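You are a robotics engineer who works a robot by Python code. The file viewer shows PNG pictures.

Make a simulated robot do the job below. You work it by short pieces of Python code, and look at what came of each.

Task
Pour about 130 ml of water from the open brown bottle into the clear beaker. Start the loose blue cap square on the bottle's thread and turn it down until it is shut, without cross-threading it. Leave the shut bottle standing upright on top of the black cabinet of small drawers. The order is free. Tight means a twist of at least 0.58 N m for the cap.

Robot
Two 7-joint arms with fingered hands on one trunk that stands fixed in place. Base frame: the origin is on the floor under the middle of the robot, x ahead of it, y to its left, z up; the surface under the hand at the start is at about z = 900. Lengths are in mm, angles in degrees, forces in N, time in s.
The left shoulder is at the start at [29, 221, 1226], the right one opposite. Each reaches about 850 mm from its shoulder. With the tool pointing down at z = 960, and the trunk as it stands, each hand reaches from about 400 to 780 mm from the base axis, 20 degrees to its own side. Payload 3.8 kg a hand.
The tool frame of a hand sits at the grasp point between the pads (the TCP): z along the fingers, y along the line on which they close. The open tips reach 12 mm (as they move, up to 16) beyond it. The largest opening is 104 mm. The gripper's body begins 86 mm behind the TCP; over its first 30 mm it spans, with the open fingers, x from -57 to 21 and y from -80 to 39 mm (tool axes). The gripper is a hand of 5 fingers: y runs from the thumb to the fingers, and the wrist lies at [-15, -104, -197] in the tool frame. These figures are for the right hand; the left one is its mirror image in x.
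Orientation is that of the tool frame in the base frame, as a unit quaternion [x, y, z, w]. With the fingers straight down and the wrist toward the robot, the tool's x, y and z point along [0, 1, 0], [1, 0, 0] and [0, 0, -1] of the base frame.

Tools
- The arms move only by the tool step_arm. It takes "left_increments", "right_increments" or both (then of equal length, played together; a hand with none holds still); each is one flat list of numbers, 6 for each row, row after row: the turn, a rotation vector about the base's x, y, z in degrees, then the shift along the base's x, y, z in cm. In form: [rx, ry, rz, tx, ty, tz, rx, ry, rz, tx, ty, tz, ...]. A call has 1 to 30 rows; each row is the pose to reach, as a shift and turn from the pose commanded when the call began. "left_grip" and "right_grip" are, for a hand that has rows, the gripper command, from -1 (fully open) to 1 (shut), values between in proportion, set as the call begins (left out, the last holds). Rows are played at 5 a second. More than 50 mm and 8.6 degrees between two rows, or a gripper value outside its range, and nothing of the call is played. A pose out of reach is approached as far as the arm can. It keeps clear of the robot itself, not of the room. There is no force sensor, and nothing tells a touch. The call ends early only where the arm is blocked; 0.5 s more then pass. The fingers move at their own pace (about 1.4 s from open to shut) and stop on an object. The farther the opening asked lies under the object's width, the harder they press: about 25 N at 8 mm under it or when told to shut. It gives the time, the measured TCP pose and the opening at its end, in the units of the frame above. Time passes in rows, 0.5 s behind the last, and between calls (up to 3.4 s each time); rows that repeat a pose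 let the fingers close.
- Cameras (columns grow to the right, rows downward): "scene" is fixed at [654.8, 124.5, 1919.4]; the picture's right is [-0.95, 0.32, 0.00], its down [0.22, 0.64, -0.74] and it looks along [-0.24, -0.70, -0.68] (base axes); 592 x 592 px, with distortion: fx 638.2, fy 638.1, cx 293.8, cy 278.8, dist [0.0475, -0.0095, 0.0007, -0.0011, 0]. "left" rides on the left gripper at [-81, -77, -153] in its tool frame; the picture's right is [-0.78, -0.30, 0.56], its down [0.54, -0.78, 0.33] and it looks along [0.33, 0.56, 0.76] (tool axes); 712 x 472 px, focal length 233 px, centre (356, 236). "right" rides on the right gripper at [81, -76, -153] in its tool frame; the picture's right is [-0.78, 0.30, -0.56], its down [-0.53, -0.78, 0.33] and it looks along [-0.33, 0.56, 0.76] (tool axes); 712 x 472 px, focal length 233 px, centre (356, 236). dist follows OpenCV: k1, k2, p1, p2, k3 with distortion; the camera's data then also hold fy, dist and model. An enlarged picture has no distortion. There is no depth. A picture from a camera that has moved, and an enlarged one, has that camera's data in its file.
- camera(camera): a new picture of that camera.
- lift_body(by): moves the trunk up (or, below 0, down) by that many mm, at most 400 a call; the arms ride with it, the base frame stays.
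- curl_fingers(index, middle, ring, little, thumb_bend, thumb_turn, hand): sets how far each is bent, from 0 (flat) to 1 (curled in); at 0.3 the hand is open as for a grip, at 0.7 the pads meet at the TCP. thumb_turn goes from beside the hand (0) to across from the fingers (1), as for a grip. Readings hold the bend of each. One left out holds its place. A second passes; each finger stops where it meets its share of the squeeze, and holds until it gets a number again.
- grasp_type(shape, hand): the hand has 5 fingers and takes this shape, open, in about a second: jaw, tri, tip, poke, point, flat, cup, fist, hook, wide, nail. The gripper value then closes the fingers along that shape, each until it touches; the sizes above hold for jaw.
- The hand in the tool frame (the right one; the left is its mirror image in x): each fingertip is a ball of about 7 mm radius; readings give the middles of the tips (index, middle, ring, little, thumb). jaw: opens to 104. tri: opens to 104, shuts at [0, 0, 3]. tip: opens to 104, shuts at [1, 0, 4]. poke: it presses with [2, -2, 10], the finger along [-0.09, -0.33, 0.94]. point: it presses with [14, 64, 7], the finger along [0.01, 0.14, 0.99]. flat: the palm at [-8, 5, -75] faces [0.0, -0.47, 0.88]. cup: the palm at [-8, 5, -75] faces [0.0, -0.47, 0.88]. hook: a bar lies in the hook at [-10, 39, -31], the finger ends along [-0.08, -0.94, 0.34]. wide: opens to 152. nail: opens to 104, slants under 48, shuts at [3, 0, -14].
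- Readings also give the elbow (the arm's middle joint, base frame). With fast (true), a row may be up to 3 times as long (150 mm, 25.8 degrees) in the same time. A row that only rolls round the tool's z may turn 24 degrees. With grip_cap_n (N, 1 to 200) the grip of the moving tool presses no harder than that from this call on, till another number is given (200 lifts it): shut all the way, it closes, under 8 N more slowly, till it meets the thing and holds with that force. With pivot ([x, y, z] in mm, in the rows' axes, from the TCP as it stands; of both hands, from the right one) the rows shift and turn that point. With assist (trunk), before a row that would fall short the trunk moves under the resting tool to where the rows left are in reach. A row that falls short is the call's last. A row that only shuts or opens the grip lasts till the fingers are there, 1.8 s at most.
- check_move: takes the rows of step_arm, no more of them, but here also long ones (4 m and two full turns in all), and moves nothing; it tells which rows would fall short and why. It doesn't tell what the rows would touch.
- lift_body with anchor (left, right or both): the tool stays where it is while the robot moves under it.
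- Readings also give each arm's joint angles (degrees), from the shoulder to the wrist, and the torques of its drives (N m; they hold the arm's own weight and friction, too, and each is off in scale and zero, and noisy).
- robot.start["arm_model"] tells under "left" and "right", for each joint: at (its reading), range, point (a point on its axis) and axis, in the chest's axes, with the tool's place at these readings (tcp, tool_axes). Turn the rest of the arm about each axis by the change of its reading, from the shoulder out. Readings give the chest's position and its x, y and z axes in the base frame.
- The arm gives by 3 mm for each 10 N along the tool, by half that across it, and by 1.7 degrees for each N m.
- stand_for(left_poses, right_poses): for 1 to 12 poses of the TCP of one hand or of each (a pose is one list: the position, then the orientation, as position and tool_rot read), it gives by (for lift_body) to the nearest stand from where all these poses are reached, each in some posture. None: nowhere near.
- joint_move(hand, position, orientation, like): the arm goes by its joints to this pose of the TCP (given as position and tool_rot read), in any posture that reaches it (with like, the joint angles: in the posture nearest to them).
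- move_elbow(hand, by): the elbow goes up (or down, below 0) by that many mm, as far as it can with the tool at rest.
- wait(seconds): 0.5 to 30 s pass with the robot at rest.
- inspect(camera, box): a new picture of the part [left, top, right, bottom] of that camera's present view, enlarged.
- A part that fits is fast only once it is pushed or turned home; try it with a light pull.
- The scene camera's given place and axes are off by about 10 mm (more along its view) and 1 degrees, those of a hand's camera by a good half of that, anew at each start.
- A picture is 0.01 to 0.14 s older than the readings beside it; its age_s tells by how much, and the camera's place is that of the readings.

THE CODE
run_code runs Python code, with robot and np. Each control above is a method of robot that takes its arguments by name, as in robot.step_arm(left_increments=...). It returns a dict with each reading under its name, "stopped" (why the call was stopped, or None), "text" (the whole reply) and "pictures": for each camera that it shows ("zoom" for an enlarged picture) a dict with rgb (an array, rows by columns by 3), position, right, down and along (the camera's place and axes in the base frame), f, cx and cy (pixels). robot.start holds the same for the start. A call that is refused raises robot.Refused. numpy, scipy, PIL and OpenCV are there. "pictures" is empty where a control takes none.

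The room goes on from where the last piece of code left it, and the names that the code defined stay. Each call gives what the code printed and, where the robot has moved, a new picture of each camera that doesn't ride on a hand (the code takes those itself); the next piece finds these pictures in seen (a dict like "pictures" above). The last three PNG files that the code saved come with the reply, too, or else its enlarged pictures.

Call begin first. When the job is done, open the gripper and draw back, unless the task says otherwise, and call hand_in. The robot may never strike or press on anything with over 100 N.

Request:
begin()

```text
The code runs in /workdir/runs/start0.
time_s: 0.0
left_position: [427.8, -43.2, 1451.9]
left_tool_rot: [0.707, 0.708, 0.0, 0.0]
left_opening: 103.8
left_shape: jaw
left_bend: [0.3, 0.3, 0.3, 0.3, 0.3, 0.97]
left_fingertips: [[-6.6, 57.9, 3.6], [9.7, 59.0, 3.9], [28.1, 60.1, -0.4], [42.9, 56.8, -18.8], [-0.5, -59.4, 2.0]]
left_joint angles: [135.8, 1.8, -66.2, 57.4, 81.0, -112.8, 54.8]
left_joint torques: [10.36, 3.34, 5.29, -3.6, -0.66, 0.34, 0.03]
left_elbow: [239.1, 202.3, 1431.1]
right_position: [314.1, -429.2, 1448.3]
right_tool_rot: [0.707, 0.707, 0.0, 0.0]
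right_opening: 103.4
right_shape: jaw
right_bend: [0.3, 0.3, 0.3, 0.3, 0.3, 0.97]
right_fingertips: [[6.1, 58.4, 3.5], [-10.9, 59.5, 3.9], [-28.0, 59.8, 0.3], [-42.6, 57.1, -18.6], [0.3, -59.0, 1.6]]
right_joint angles: [27.8, 129.0, 16.6, 81.8, 127.6, -95.1, 3.9]
right_joint torques: [1.63, 9.65, 4.1, -4.96, 0.01, 0.83, 0.01]
right_elbow: [-23.4, -443.8, 1409.1]
trunk travel left (down, up): [-300.0, 156.0]
chest position: [-10.6, 0.2, 1227.9]
chest axes: [[0.9978, 0.0, -0.066], [0.0, 1.0, 0.0001], [0.066, -0.0001, 0.9978]]
at 0 s; pictures: scene
```

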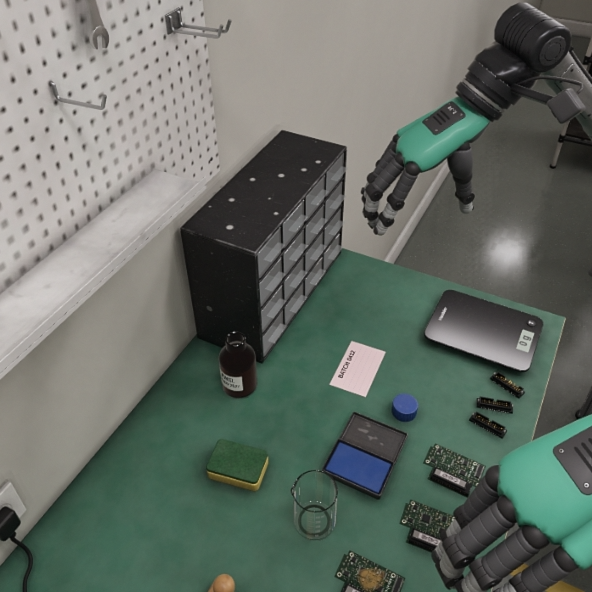

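```python
import json
from PIL import Image
print({k:v for k,v in robot.start.items() if k not in('pictures','text')})
def save(p,name):
    Image.fromarray(np.asarray(p['rgb']).astype(np.uint8)).save(name)
L=robot.camera(camera='left'); R=robot.camera(camera='right')
print(L['text'])
save(L['pictures']['left'],'l.png'); save(R['pictures']['right'],'r.png')
s=robot.start['pictures']['scene']
print({k:v for k,v in s.items() if k!='rgb'})
Image.fromarray(s['rgb']).resize((1184,1184),Image.LANCZOS).save('s.png')
```

```text
{'stopped': None, 'time_s': 0.0, 'left_position': [427.8, -43.2, 1451.9], 'left_tool_rot': [0.707, 0.708, 0.0, 0.0], 'left_opening': 103.8, 'left_shape': 'jaw', 'left_bend': [0.3, 0.3, 0.3, 0.3, 0.3, 0.97], 'left_fingertips': [[-6.6, 57.9, 3.6], [9.7, 59.0, 3.9], [28.1, 60.1, -0.4], [42.9, 56.8, -18.8], [-0.5, -59.4, 2.0]], 'left_joint angles': [135.8, 1.8, -66.2, 57.4, 81.0, -112.8, 54.8], 'left_joint torques': [10.36, 3.34, 5.29, -3.6, -0.66, 0.34, 0.03], 'left_elbow': [239.1, 202.3, 1431.1], 'right_position': [314.1, -429.2, 1448.3], 'right_tool_rot': [0.707, 0.707, 0.0, 0.0], 'right_opening': 103.4, 'right_shape': 'jaw', 'right_bend': [0.3, 0.3, 0.3, 0.3, 0.3, 0.97], 'right_fingertips': [[6.1, 58.4, 3.5], [-10.9, 59.5, 3.9], [-28.0, 59.8, 0.3], [-42.6, 57.1, -18.6], [0.3, -59.0, 1.6]], 'right_joint angles': [27.8, 129.0, 16.6, 81.8, 127.6, -95.1, 3.9], 'right_joint torques': [1.63, 9.65, 4.1, -4.96, 0.01, 0.83, 0.01], 'right_elbow': [-23.4, -443.8, 1409.1], 'trunk travel left (down, up)': [-300.0, 156.0], 'chest position': [-10.6, 0.2, 1227.9], 'chest axes': [[0.9978, 0.0, -0.066], [0.0, 1.0, 0.0001], [0.066, -0.0001, 0.9978]], 'arm_model': {'left': {'at': [135.79, 1.85, -66.23, 57.43, 80.96, -112.83, 54.85], 'range': [[-66.0, 170.0], [-23.0, 147.0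], [-147.0, 147.0], [2.0, 144.0], [-164.0, 164.0], [-115.0, 115.0], [-172.0, 172.0]], 'point': [[39.8, 152.2, 0.2], [39.8, 221.2, 0.2], [100.9, 224.1, 63.0], [235.4, 203.6, 218.4], [272.6, 139.9, 298.7], [305.8, -28.1, 441.5], [341.8, -28.1, 399.9]], 'axis': [[0.0, -1.0, 0.0001], [-0.7169, 0.0001, 0.6972], [-0.6968, -0.0323, -0.7165], [0.6651, -0.403, -0.6287], [-0.1489, 0.7534, -0.6404], [-0.6182, -0.5764, -0.5344], [-0.6536, -0.0007, 0.7568]], 'slides': [False, False, False, False, False, False, False], 'tcp': [423.2, -43.0, 251.6], 'tool_axes': [[-0.0011, 1.0, 0.0], [0.9978, 0.0011, 0.0665], [0.0665, 0.0001, -0.9978]]}, 'right': {'at': [27.79, 129.02, 16.61, 81.76, 127.56, -95.1, 3.86], 'range': [[-66.0, 170.0], [-23.0, 147.0], [-147.0, 147.0], [2.0, 144.0], [-164.0, 164.0], [-115.0, 115.0], [-172.0, 172.0]], 'point': [[39.8, -151.9, 0.3], [39.8, -221.0, 0.3], [14.1, -289.0, 49.1], [-23.9, -442.5, 182.0], [37.2, -459.0, 270.8], [192.1, -444.1, 430.6], [228.0, -444.1, 388.9]], 'axis': [[0.0, -1.0, 0.0001], [-0.8846, 0.0, -0.4663], [-0.2936, -0.7768, 0.5571], [-0.6, 0.6034, 0.5252], [0.6944, 0.0668, 0.7165], [0.0508, -0.9977, 0.0438], [0.6532, 0.0, -0.7572]], 'slides': [False, False, False, False, False, False, False], 'tcp': [309.3, -429.1, 240.6], 'tool_axes': [[0.0002, 1.0, 0.0002], [0.9978, -0.0002, 0.066], [0.066, 0.0002, -0.9978]]}}}
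taken
{'position': array([ 654.8,  124.5, 1919.4]), 'right': array([-0.9473,  0.3202,  0.    ]), 'down': array([ 0.2164,  0.6403, -0.7371]), 'along': array([-0.236 , -0.6982, -0.6758]), 'f': 638.2, 'cx': 293.8, 'cy': 278.8, 'fy': 638.1, 'dist': array([ 0.0475, -0.0095,  0.0007, -0.0011,  0.    ]), 'model': 'radial', 'age_s': 0.05}
at 0 s; pictures: l.png, r.png, s.png
```

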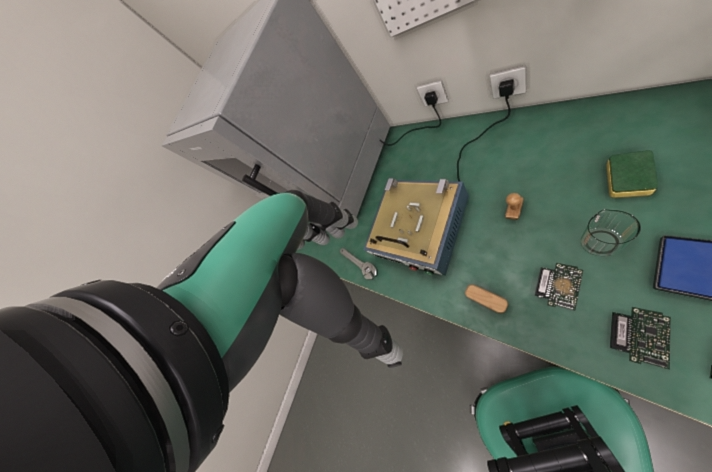

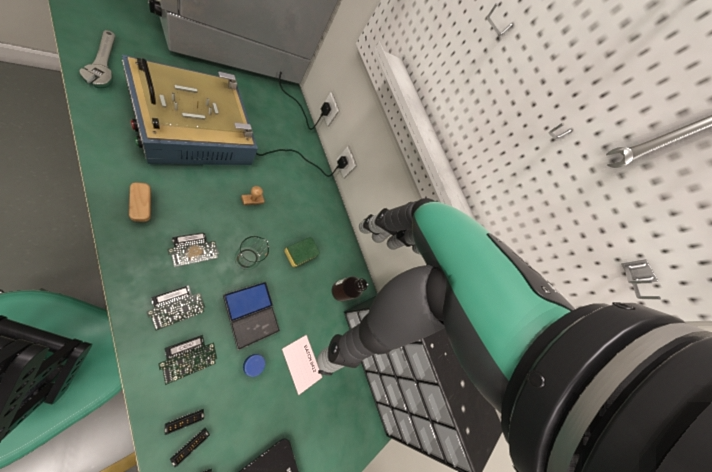

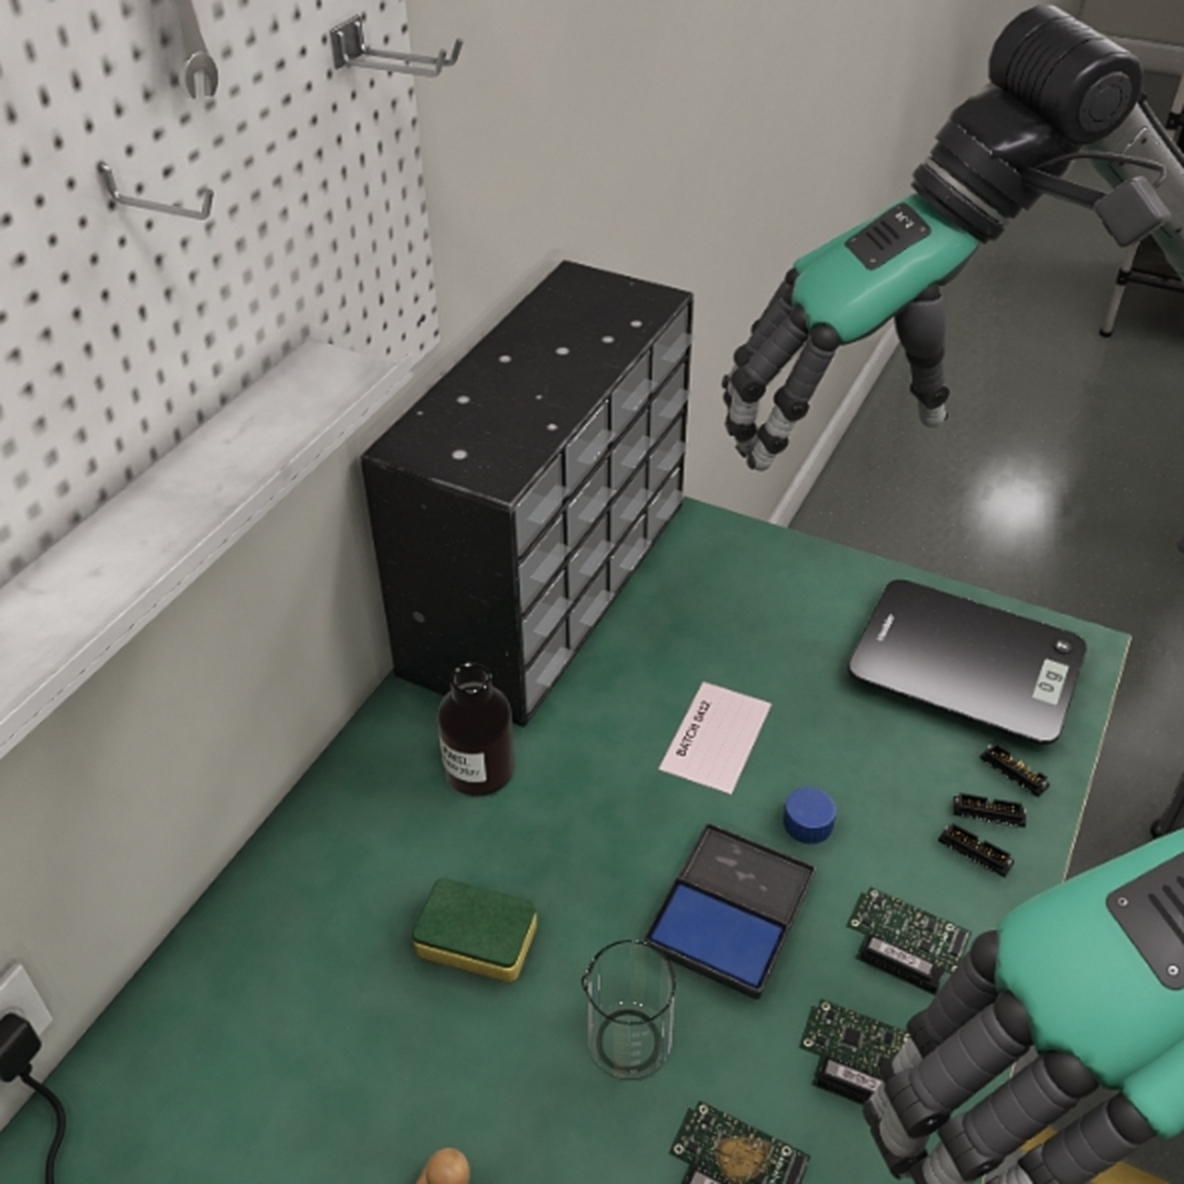

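```python
def zoom(cam,box,name):
    r=robot.inspect(camera=cam,box=box); p=r['pictures']['zoom']; save(p,name); return p
zb=zoom('scene',[188,315,288,415],'zb.png')
zk=zoom('scene',[265,455,365,555],'zk.png')
zc=zoom('scene',[355,360,455,460],'zc.png')
print({k:v for k,v in zb.items() if k!='rgb'}, zb['rgb'].shape)
```

```text
{'position': array([ 654.8,  124.5, 1919.4]), 'right': array([-0.9473,  0.3202,  0.    ]), 'down': array([ 0.2164,  0.6403, -0.7371]), 'along': array([-0.236 , -0.6982, -0.6758]), 'f': 3784.9, 'cx': 626.0, 'cy': -214.2, 'age_s': 0.05} (592, 592, 3)
at 0 s; pictures: zb.png, zk.png, zc.png
```

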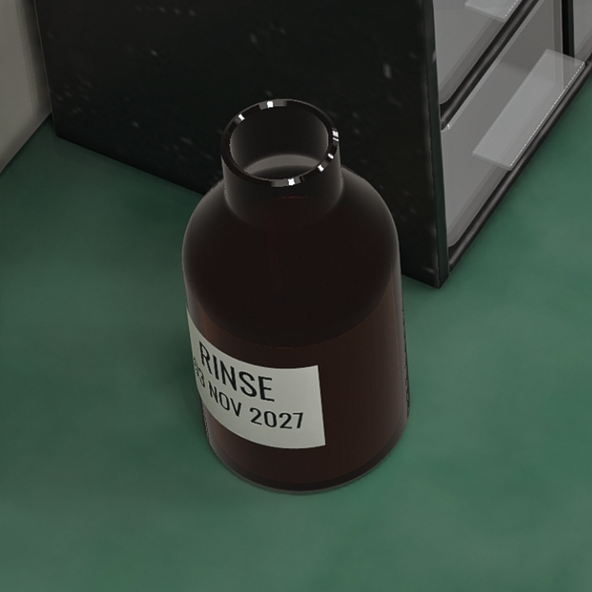

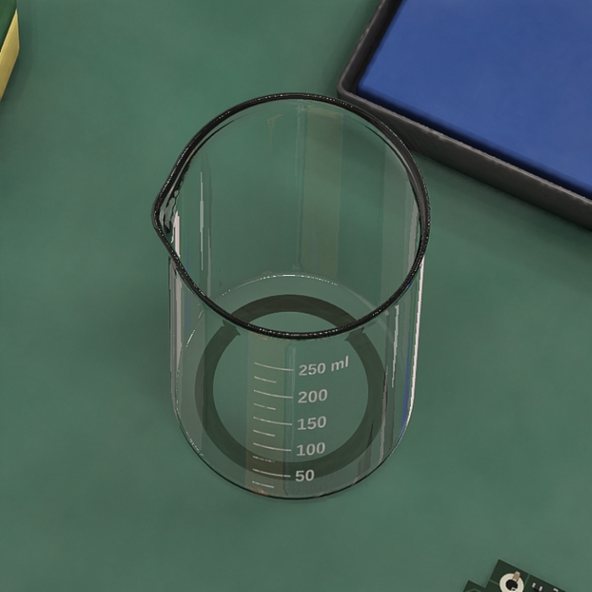

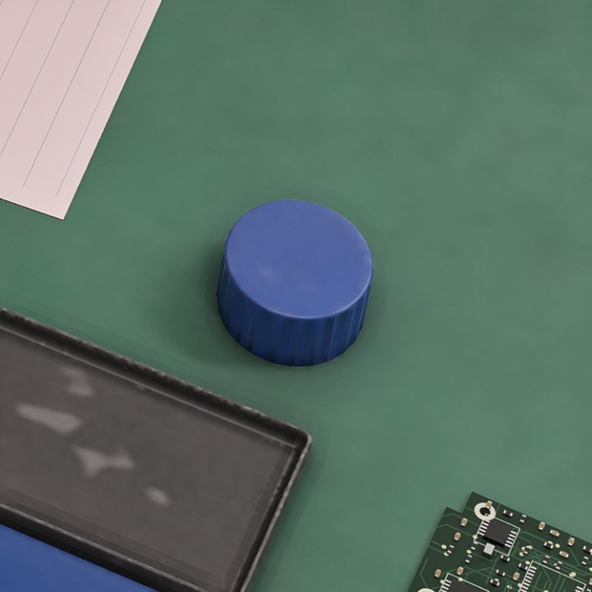

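```python
import cv2
from scipy.spatial.transform import Rotation as Rot
from scipy.optimize import least_squares
np.set_printoptions(precision=2,suppress=True,linewidth=160)
def ray(p,u,v):
    x=(u-p['cx'])/p['f']; y=(v-p['cy'])/p.get('fy',p['f'])
    if p.get('dist') is not None:
        K=np.array([[p['f'],0,p['cx']],[0,p.get('fy',p['f']),p['cy']],[0,0,1.]])
        x,y=cv2.undistortPoints(np.array([[[u,v]]],float),K,np.array(p['dist'],float))[0,0]
    d=x*np.array(p['right'])+y*np.array(p['down'])+np.array(p['along'])
    return np.array(p['position'],float),d/np.linalg.norm(d)
def atz(p,u,v,z):
    o,d=ray(p,u,v); return o+d*(z-o[2])/d[2]
def proj(p,X):
    X=np.atleast_2d(np.array(X,float))-np.array(p['position'])
    x=X@np.array(p['right']);y=X@np.array(p['down']);z=X@np.array(p['along'])
    x=x/z;y=y/z
    if p.get('dist') is not None:
        k1,k2,p1,p2,k3=p['dist'];r2=x*x+y*y;s=1+k1*r2+k2*r2**2+k3*r2**3
        x,y=x*s+2*p1*x*y+p2*(r2+2*x*x),y*s+p1*(r2+2*y*y)+2*p2*x*y
    return np.stack([p['f']*x+p['cx'],p.get('fy',p['f'])*y+p['cy']],1)
def tri(*obs):
    A=np.zeros((3,3));b=np.zeros(3);rs=[ray(*o) for o in obs]
    for o,d in rs:
        M=np.eye(3)-np.outer(d,d);A+=M;b+=M@o
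    X=np.linalg.solve(A,b)
    return X,[round(float(np.linalg.norm(np.cross(X-o,d))),1) for o,d in rs]
pl=L['pictures']['left'];pr=R['pictures']['right']
print({k:v for k,v in pr.items() if k!='rgb'})
print({k:v for k,v in pl.items() if k!='rgb'})
print('cap top',tri((zc,298,258),(pr,254,366)))
print('bottle mouth',tri((zb,281,142),(pr,363,285)))
print('beaker rim',tri((zk,295,216),(pr,256,250),(pl,614,226)))
print('card corner',tri((s,352,341.5),(pr,299,394)),tri((s,330,385),(pr,305,335)),tri((s,366,396),(pr,282,347)))
for n,(u,v) in dict(cabFL=(262,361),cabFR=(342,250),cabBL=(198,337),scale=(483,330),tabFR=(565,318),sponge=(238,470)).items():
    print(n,atz(s,u,v,900))
print('bottle base',atz(zb,305,415,900),'beaker base',atz(zk,290,385,900), 'cap base',atz(zc,291,308,900))
z1=zoom('right',[220,220,400,400],'z1.png')
z2=zoom('right',[330,290,510,470],'z2.png')
z3=zoom('scene',[410,265,560,415],'z3.png')
```

```text
{'position': array([ 237.2, -348.8, 1601.2]), 'right': array([ 0.3 , -0.78,  0.56]), 'down': array([-0.78, -0.53, -0.33]), 'along': array([ 0.55, -0.33, -0.76]), 'f': 233.3, 'cx': 356.0, 'cy': 236.0, 'age_s': 0.04}
{'position': array([ 351.8, -124.9, 1604.2]), 'right': array([-0.3 , -0.78, -0.56]), 'down': array([-0.78,  0.54, -0.33]), 'along': array([ 0.56,  0.34, -0.76]), 'f': 233.3, 'cx': 356.0, 'cy': 236.0, 'age_s': 0.029}
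cap top (array([ 227.05, -506.59,  931.73]), [8.3, 8.3])
bottle mouth (array([ 505.01, -661.5 , 1048.71]), [5.2, 5.2])
beaker rim (array([ 463.4 , -364.21,  993.69]), [10.7, 4.4, 7.4])
card corner (array([ 225.01, -690.98,  885.54]), [24.4, 24.4]) (array([ 339.43, -603.04,  917.48]), [7.4, 7.4]) (array([ 287.41, -551.79,  925.44]), [9.1, 9.1])
cabFL [ 441.78 -711.19  900.  ]
cabFR [ 151.38 -990.7   900.  ]
cabBL [ 552.7  -819.43  900.  ]
scale [ -37.01 -642.08  900.  ]
tabFR [-225.88 -616.89  900.  ]
sponge [ 553.26 -484.73  900.  ]
bottle base [ 501.97 -665.79  900.  ] beaker base [ 457.1  -354.66  900.  ] cap base [ 219.21 -502.38  900.  ]
at 0 s; pictures: z1.png, z2.png, z3.png
```

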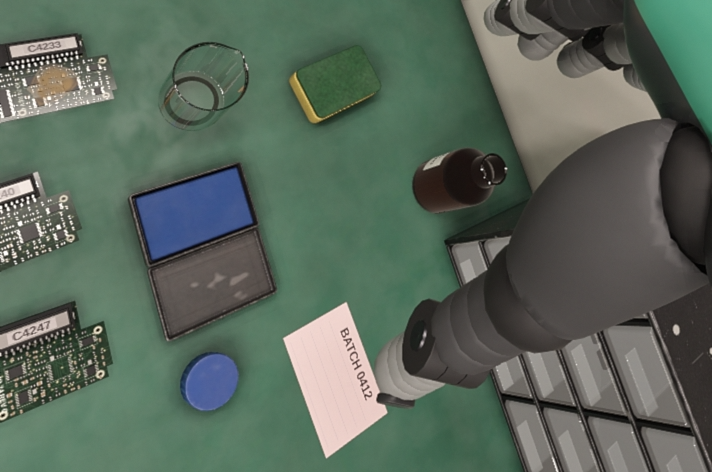

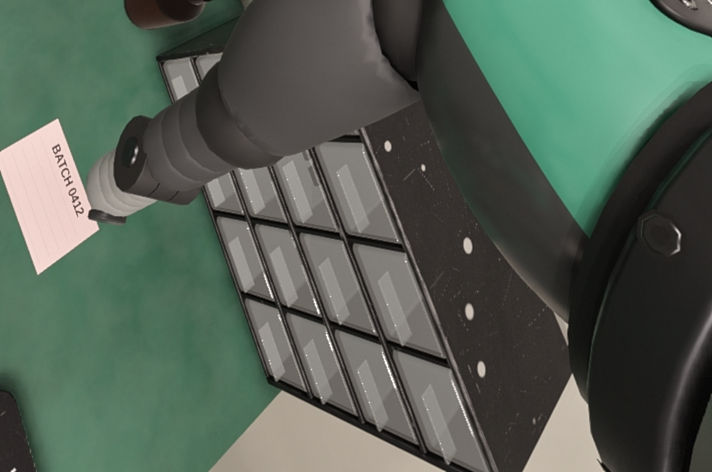

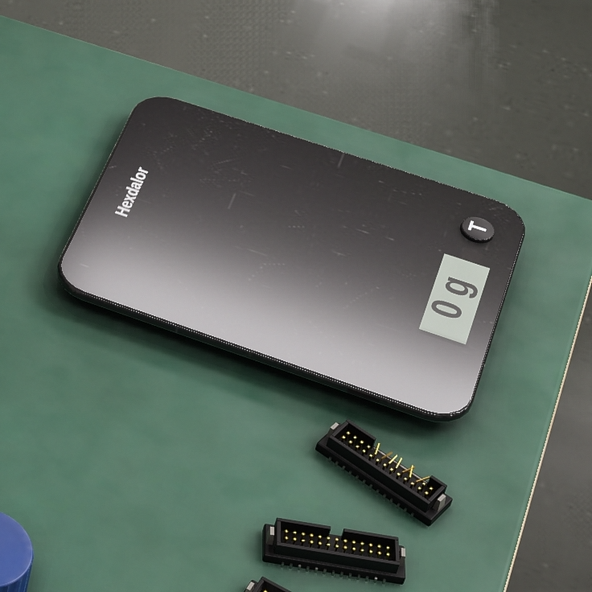

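```python
import time
def ortho(p,z=900,x0=-300,x1=1100,y0=-1100,y1=500,res=1.4):
    xs=np.arange(x1,x0,-res);ys=np.arange(y1,y0,-res)
    Y,X=np.meshgrid(ys,xs)
    P=np.stack([X.ravel(),Y.ravel(),np.full(X.size,z)],1)
    uv=proj(p,P).astype(np.float32)
    dep=(P-np.array(p['position']))@np.array(p['along'])
    uv[dep<10]=-10
    im=cv2.remap(np.ascontiguousarray(p['rgb']),uv[:,0].reshape(X.shape),uv[:,1].reshape(X.shape),cv2.INTER_LINEAR)
    return im,xs,ys
def grid(im,xs,ys,step=100):
    im=im.copy()
    for x in range(int(np.ceil(xs.min()/step)*step),int(xs.max())+1,step):
        i=int(np.argmin(abs(xs-x)));cv2.line(im,(0,i),(im.shape[1],i),(255,255,0),1);cv2.putText(im,str(x),(2,i-2),0,0.4,(255,255,255),1)
    for y in range(int(np.ceil(ys.min()/step)*step),int(ys.max())+1,step):
        j=int(np.argmin(abs(ys-y)));cv2.line(im,(j,0),(j,im.shape[0]),(255,255,0),1);cv2.putText(im,str(y),(j+2,12),0,0.4,(255,255,255),1)
    return im
for n,p in (('ol',pl),('or',pr),('os',s)):
    Image.fromarray(grid(*ortho(p))).save(n+'.png')
```

```text
at 0 s; pictures: ol.png, or.png, os.png
```

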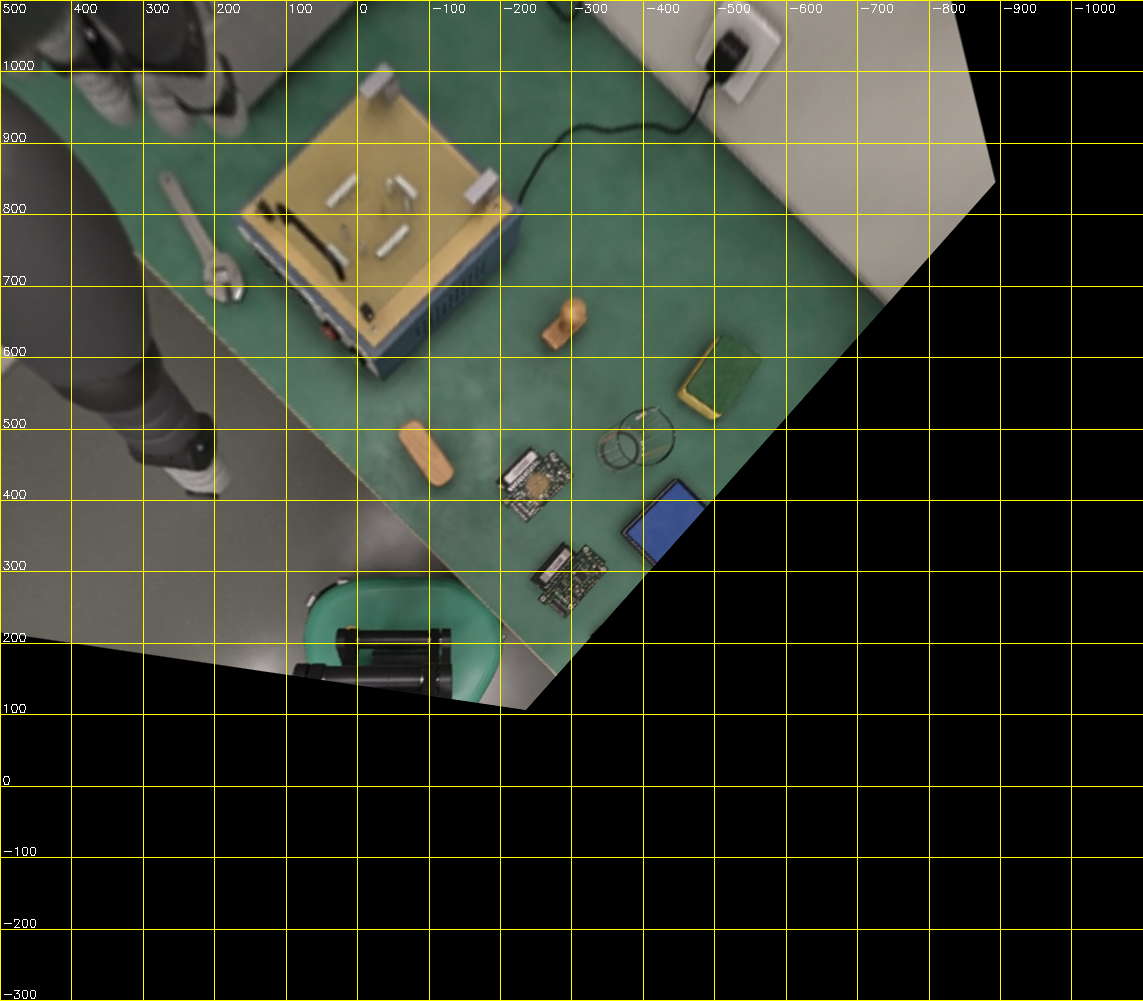

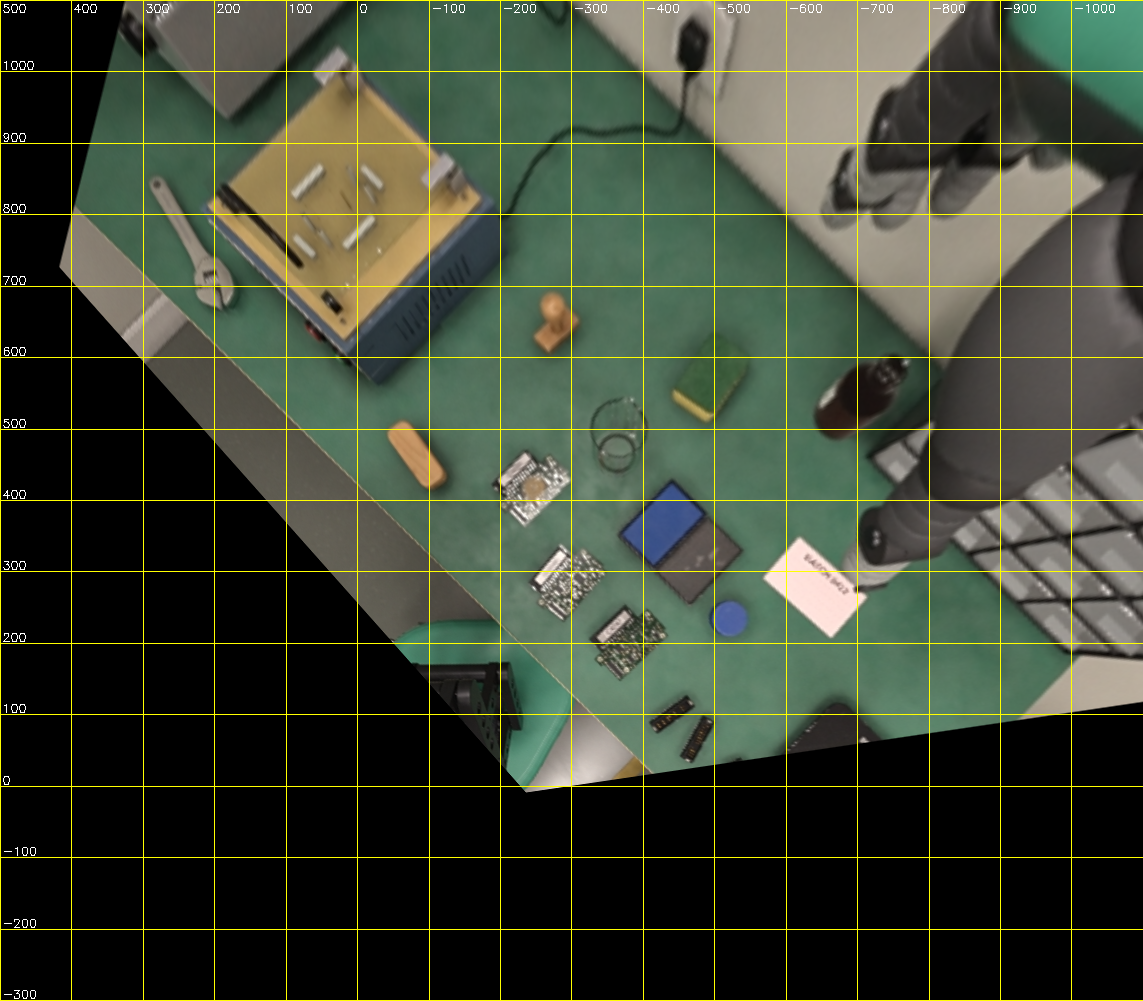

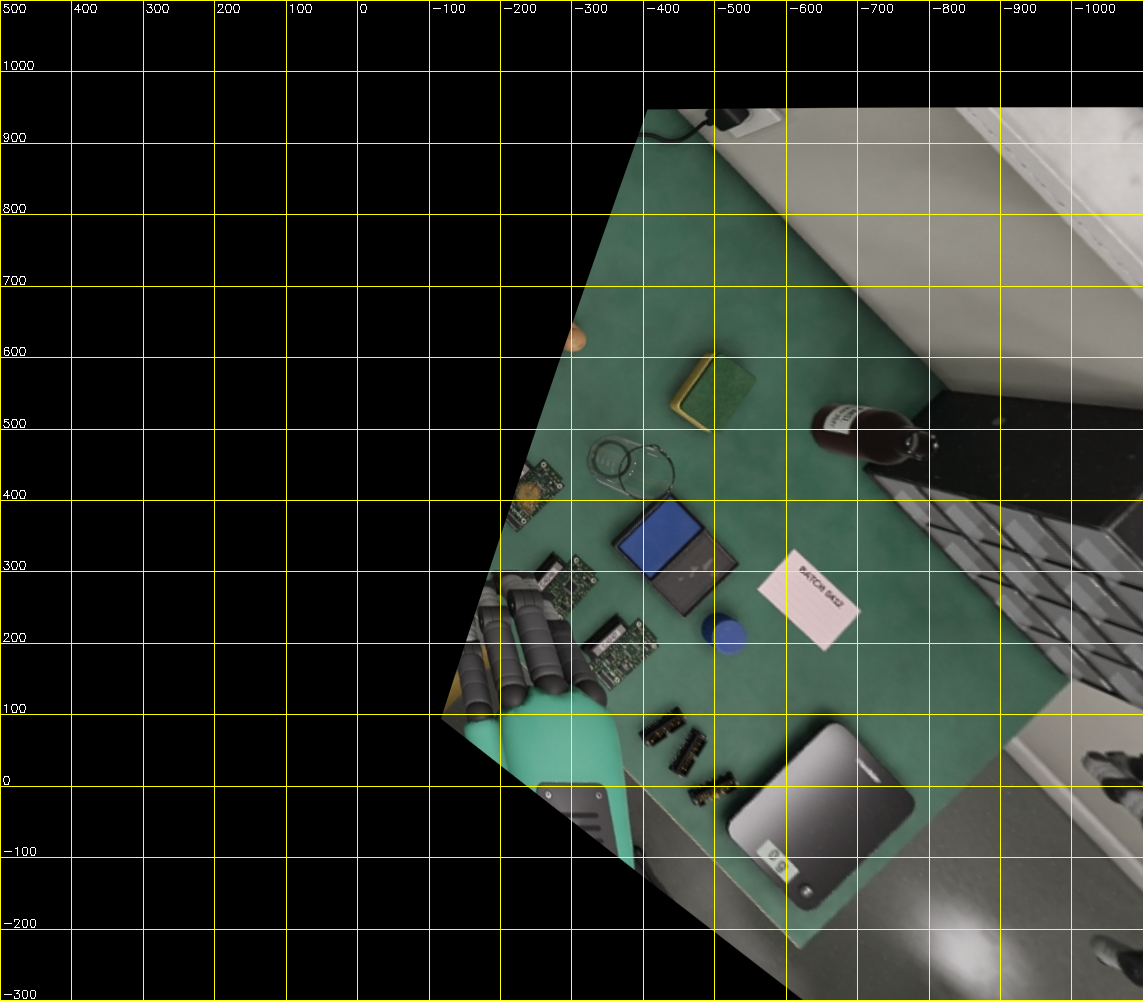

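```python
ST={'r':robot.start}
def upd(r):
    if 'right_position' in r: ST['r']=r
    if r.get('stopped'): print('STOPPED:',r['stopped'])
    return r
def pose(h):
    r=ST['r']; return np.array(r[h+'_position'],float),Rot.from_quat(r[h+'_tool_rot'])
def show(h):
    r=ST['r'];p,Q=pose(h)
    print(h,'t',r['time_s'],'p',p,'x',Q.as_matrix()[:,0].round(3).tolist(),'z',Q.as_matrix()[:,2].round(3).tolist(),'open',r[h+'_opening'],'\n   q',r[h+'_joint angles'],'elbow',r[h+'_elbow'],'chest',r['chest position'])
def rows_to(h,p1,Q1,mm=25,deg=5,ease=True,nmin=1):
    p0,Q0=pose(h); dp=np.array(p1,float)-p0; rv=(Q1*Q0.inv()).as_rotvec(degrees=True)
    k=1.5 if ease else 1
    n=max(nmin,int(np.ceil(k*max(np.linalg.norm(dp)/mm,np.linalg.norm(rv)/deg))))
    t=np.arange(1,n+1)/n
    if ease: t=3*t*t-2*t**3
    return [(p0+dp*a,Rot.from_rotvec(rv*a,degrees=True)*Q0) for a in t]
def enc(poses,p0,Q0):
    out=[]
    for p,Q in poses: out+=list((Q*Q0.inv()).as_rotvec(degrees=True))+list((np.array(p)-p0)/10)
    return [float(x) for x in out]
def play(h,poses,**kw):
    p0,Q0=pose(h); r=None
    for i in range(0,len(poses),30):
        ch=poses[i:i+30]
        r=upd(robot.step_arm(**{h+'_increments':enc(ch,p0,Q0)},**kw))
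        p0,Q0=ch[-1]
        p,Q=pose(h); e=np.linalg.norm(p-p0); a=np.degrees((Q*Q0.inv()).magnitude())
        if r.get('stopped') or e>6 or a>3:
            print('OFF',round(e,1),round(a,1),r['text'][-400:]); return False
    return True
def move(h,p1,Q1=None,mm=40,deg=7,ease=True,nmin=1,**kw):
    if Q1 is None: Q1=pose(h)[1]
    return play(h,rows_to(h,p1,Q1,mm,deg,ease,nmin),**kw)
def check(h,poses):
    p0,Q0=pose(h); return robot.check_move(**{h+'_increments':enc(poses,p0,Q0)})['text']
def down(yaw):  # fingers down, tool y at heading yaw
    a=np.radians(yaw); y=np.array([np.cos(a),np.sin(a),0]); z=np.array([0,0,-1.]); return Rot.from_matrix(np.stack([np.cross(y,z),y,z],1))
def side(h,yaw,pitch=0): # index up, tool z at heading yaw, pitched down
    a=np.radians(yaw);b=np.radians(pitch)
    z=np.array([np.cos(a)*np.cos(b),np.sin(a)*np.cos(b),-np.sin(b)]); up=np.array([np.cos(a)*np.sin(b),np.sin(a)*np.sin(b),np.cos(b)])
    x=up if h=='right' else -up
    return Rot.from_matrix(np.stack([x,np.cross(z,x),z],1))
AM=robot.start['arm_model']
def chest():
    r=ST['r']; return np.array(r['chest position'],float),np.array(r['chest axes'],float).T
def fk(h,q,ch=None):
    m=AM[h]; c,C=ch or chest(); Rm=np.eye(3);t=np.zeros(3);pts=[];axs=[]
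    for i in range(7):
        a=np.array(m['axis'][i]);a=a/np.linalg.norm(a);p=np.array(m['point'][i])
        pts.append(c+C@(Rm@p+t));axs.append(C@Rm@a)
        Ri=Rot.from_rotvec(a*np.radians(q[i]-m['at'][i])).as_matrix()
        t=Rm@(p-Ri@p)+t;Rm=Rm@Ri
    return c+C@(Rm@np.array(m['tcp'])+t),C@Rm@np.array(m['tool_axes']).T,np.array(pts),np.array(axs)
VIEWS=[]
def snap(cam,name=None):
    p=robot.camera(camera=cam)['pictures'][cam]
    if name: save(p,name)
    return p
def view(h,name=None):
    p=snap(h,name); VIEWS.append((h,p,pose(h))); return p
VIEWS+= [('right',pr,pose('right')),('left',pl,pose('left'))]
print(fk('right',ST['r']['right_joint angles'])[:2])
for P,Q in [([330,-480,1250],down(-30)),([250,-560,1200],down(-60)),([400,-400,1200],down(10))]:
    print(check('right',[(np.array(P),Q)]))
```

```text
(array([ 313.9 , -428.67, 1447.31]), array([[-0.,  1., -0.],
       [ 1.,  0.,  0.],
       [ 0., -0., -1.]]))
every row is in reach
right fingertips at the last pose, as now bent (base frame): [[383.0, -504.0, 1247.0], [375.0, -519.0, 1246.0], [367.0, -534.0, 1250.0], [358.0, -546.0, 1269.0], [279.0, -451.0, 1248.0]]
every row is in reach
right fingertips at the last pose, as now bent (base frame): [[284.0, -607.0, 1197.0], [270.0, -617.0, 1196.0], [255.0, -625.0, 1200.0], [241.0, -631.0, 1219.0], [220.0, -509.0, 1198.0]]
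every row is in reach
right fingertips at the last pose, as now bent (base frame): [[456.0, -384.0, 1197.0], [460.0, -401.0, 1196.0], [463.0, -417.0, 1200.0], [463.0, -432.0, 1219.0], [342.0, -410.0, 1198.0]]
at 0 s; pictures: scene
```

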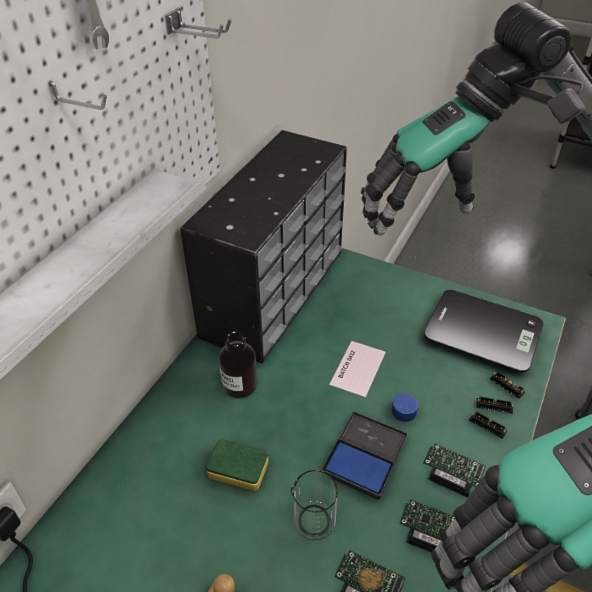

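```python
for i,(P,Q) in enumerate([([330,-480,1250],down(-30)),([220,-560,1150],down(-65)),([380,-400,1120],down(10))]):
    ok=move('right',P,Q); show('right')
    view('right',f'v{i}.png')
    if not ok: break
```

```text
right t 2.1 p [ 329.9 -480.6 1249.1] x [0.5, 0.866, 0.002] z [0.002, 0.001, -1.0] open 103.6 
   q [57.0, 124.4, -26.7, 118.1, 100.2, -77.1, 39.3] elbow [-79.3, -468.3, 1340.8] chest [-10.7, 0.0, 1228.4]
right t 4.1 p [ 219.7 -559.1 1149.3] x [0.904, 0.427, 0.004] z [0.004, 0.001, -1.0] open 103.6 
   q [79.0, 138.2, -58.8, 132.0, 79.6, -80.7, 63.6] elbow [-161.6, -435.8, 1291.9] chest [-10.9, 0.2, 1227.8]
right t 7.9 p [ 379.9 -400.1 1121.3] x [-0.165, 0.986, -0.008] z [-0.005, -0.009, -1.0] open 103.6 
   q [80.5, 108.4, -61.7, 125.0, 95.9, -64.1, 10.1] elbow [-33.7, -504.9, 1256.7] chest [-10.6, 0.1, 1227.6]
at 8 s; pictures: scene, v0.png, v1.png, v2.png
```

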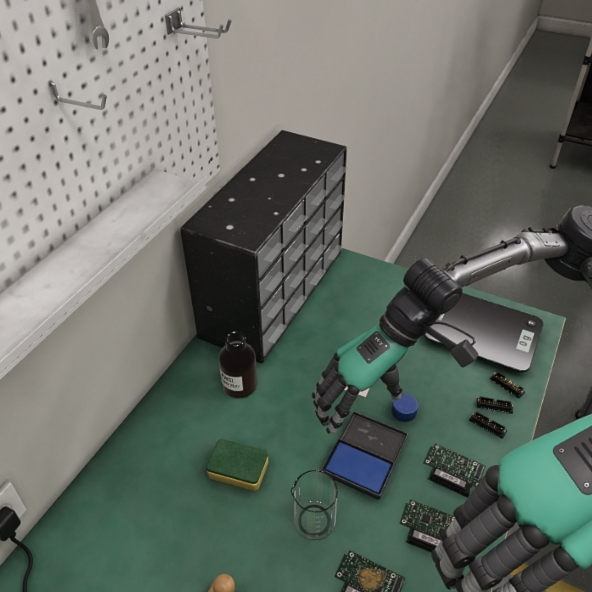

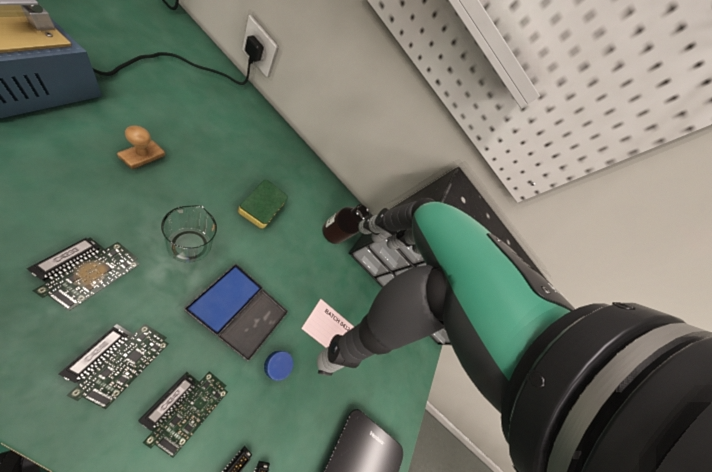

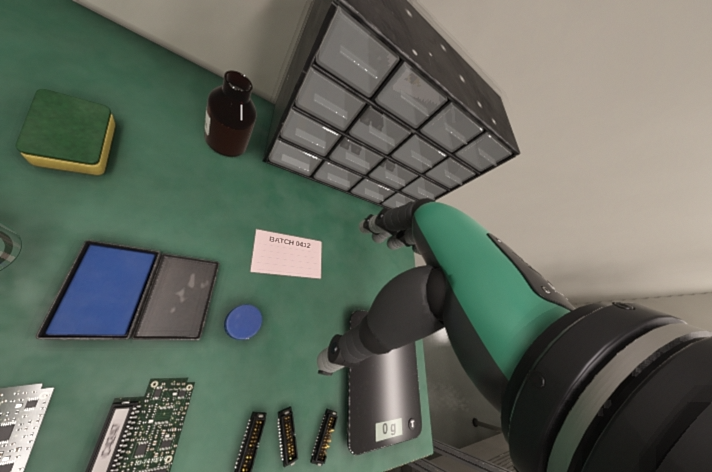

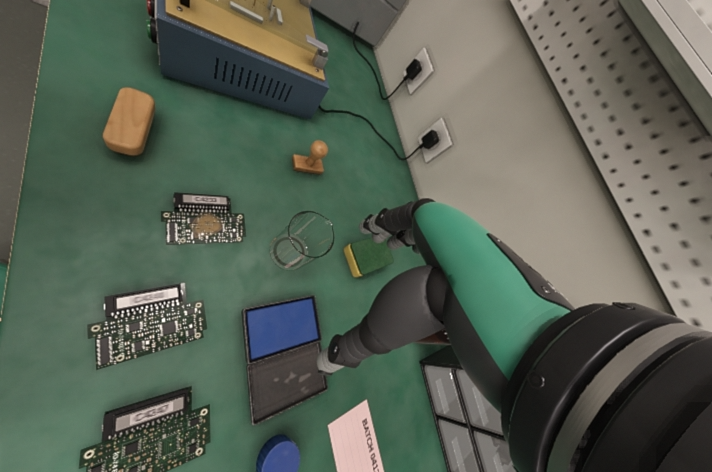

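```python
def hires(cam,k=2):
    base=snap(cam); H,W=base['rgb'].shape[:2]
    f=base['f']*k; cx=(W*k)/2; cy=(H*k)/2
    out=np.zeros((H*k,W*k,3),np.uint8)
    U,V=np.meshgrid(np.arange(W*k,dtype=np.float32),np.arange(H*k,dtype=np.float32))
    tiles=[]
    for i in range(k):
        for j in range(k):
            z=robot.inspect(camera=cam,box=[W*j/k,H*i/k,W*(j+1)/k,H*(i+1)/k])['pictures']['zoom']; tiles.append(z)
    return base,tiles
t0=time.time()
b,tl=hires('right',2)
print(time.time()-t0)
print({k:v for k,v in b.items() if k!='rgb'})
for z in tl: print({k:v for k,v in z.items() if k!='rgb'},z['rgb'].shape)
save(tl[0],'t0.png')
```

```text
3.1882429122924805
{'position': array([ 291.9, -332. , 1273.2]), 'right': array([ 0.42, -0.71,  0.56]), 'down': array([-0.68, -0.66, -0.33]), 'along': array([ 0.6 , -0.24, -0.76]), 'f': 233.3, 'cx': 356.0, 'cy': 236.0, 'age_s': 0.034}
{'position': array([ 291.9, -332. , 1273.2]), 'right': array([ 0.42, -0.71,  0.56]), 'down': array([-0.68, -0.66, -0.33]), 'along': array([ 0.6 , -0.24, -0.76]), 'f': 466.6, 'cx': 712.0, 'cy': 472.0, 'age_s': 0.034} (472, 712, 3)
{'position': array([ 291.9, -332. , 1273.2]), 'right': array([ 0.42, -0.71,  0.56]), 'down': array([-0.68, -0.66, -0.33]), 'along': array([ 0.6 , -0.24, -0.76]), 'f': 466.6, 'cx': 0.0, 'cy': 472.0, 'age_s': 0.034} (472, 712, 3)
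{'position': array([ 291.9, -332. , 1273.2]), 'right': array([ 0.42, -0.71,  0.56]), 'down': array([-0.68, -0.66, -0.33]), 'along': array([ 0.6 , -0.24, -0.76]), 'f': 466.6, 'cx': 712.0, 'cy': 0.0, 'age_s': 0.034} (472, 712, 3)
{'position': array([ 291.9, -332. , 1273.2]), 'right': array([ 0.42, -0.71,  0.56]), 'down': array([-0.68, -0.66, -0.33]), 'along': array([ 0.6 , -0.24, -0.76]), 'f': 466.6, 'cx': 0.0, 'cy': 0.0, 'age_s': 0.034} (472, 712, 3)
at 8 s; pictures: t0.png
```

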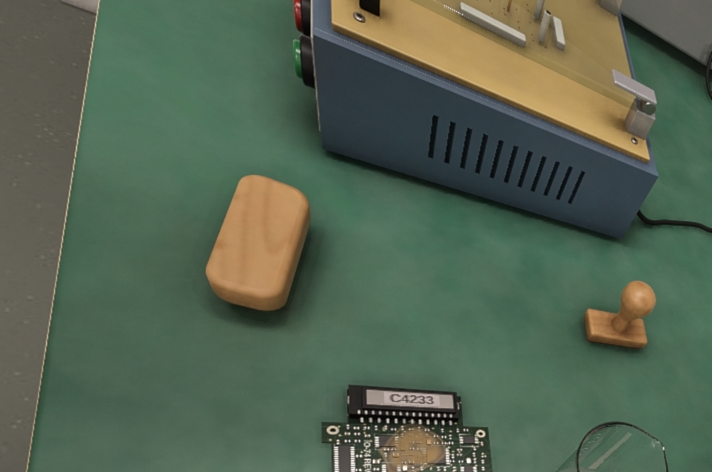

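```python
def mosaic(cam,k=2):
    W,H=(592,592) if cam=='scene' else (712,472)
    rowsI=[];first=None
    for i in range(k):
        rr=[]
        for j in range(k):
            z=robot.inspect(camera=cam,box=[W*j/k,H*i/k,W*(j+1)/k,H*(i+1)/k])['pictures']['zoom']
            if first is None: first=dict(z)
            rr.append(z['rgb'])
        rowsI.append(np.concatenate(rr,1))
    first['rgb']=np.concatenate(rowsI,0); return first
MV=[]
def mview(h,k=2):
    p=mosaic(h,k); MV.append((h,p,pose(h) if h!='scene' else None)); return p
mview('right'); mview('left',3)
def tilt(Q,axis,deg): return Rot.from_rotvec(np.array(axis,float)/np.linalg.norm(axis)*deg,degrees=True)*Q
for P,Q in [([400,-400,1150],down(-40)),([330,-520,1130],side('right',-45,55)),([250,-560,1130],down(-75)),([250,-480,1150],tilt(down(-20),[1,0,0],20)),([330,-380,1250],down(30))]:
    t=check('right',[(np.array(P),Q)])
    if not t.startswith('every row'): print(P,t); continue
    ok=move('right',P,Q); show('right'); p=mview('right')
    save(p,f'm{len(MV)}.png')
    if not ok: break
```

```text
right t 10.5 p [ 399.9 -402.1 1149.2] x [0.642, 0.767, 0.006] z [0.005, 0.004, -1.0] open 103.6 
   q [75.9, 91.8, -49.2, 127.2, 68.5, -96.8, 70.0] elbow [44.7, -512.7, 1239.0] chest [-10.5, 0.1, 1227.6]
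right t 15.4 p [ 331.2 -519.  1130. ] x [0.583, -0.577, 0.572] z [0.401, -0.409, -0.82] open 103.6 
   q [27.2, 108.2, -18.8, 128.9, 66.4, -114.1, 171.6] elbow [23.2, -501.8, 1309.9] chest [-9.6, 0.6, 1227.1]
right t 18.7 p [ 248.7 -559.8 1130. ] x [0.966, 0.26, -0.004] z [-0.004, 0.001, -1.0] open 103.6 
   q [59.1, 135.8, -51.8, 129.9, 79.5, -76.8, 82.3] elbow [-119.2, -441.8, 1352.6] chest [-11.4, -0.3, 1229.0]
right t 21.8 p [ 248.8 -478.5 1151.3] x [0.349, 0.881, 0.32] z [0.001, 0.341, -0.94] open 103.6 
   q [90.9, 135.1, -67.1, 123.5, 113.6, -72.8, 17.2] elbow [-157.3, -444.9, 1247.6] chest [-10.6, -0.5, 1228.0]
right t 24.7 p [ 332.4 -380.3 1249.8] x [-0.506, 0.862, 0.002] z [-0.002, 0.001, -1.0] open 103.6 
   q [90.9, 100.5, -46.1, 114.4, 116.0, -89.9, -7.7] elbow [-2.8, -511.2, 1246.5] chest [-9.8, 0.4, 1224.6]
at 25 s; pictures: scene, m5.png, m6.png, m7.png
```

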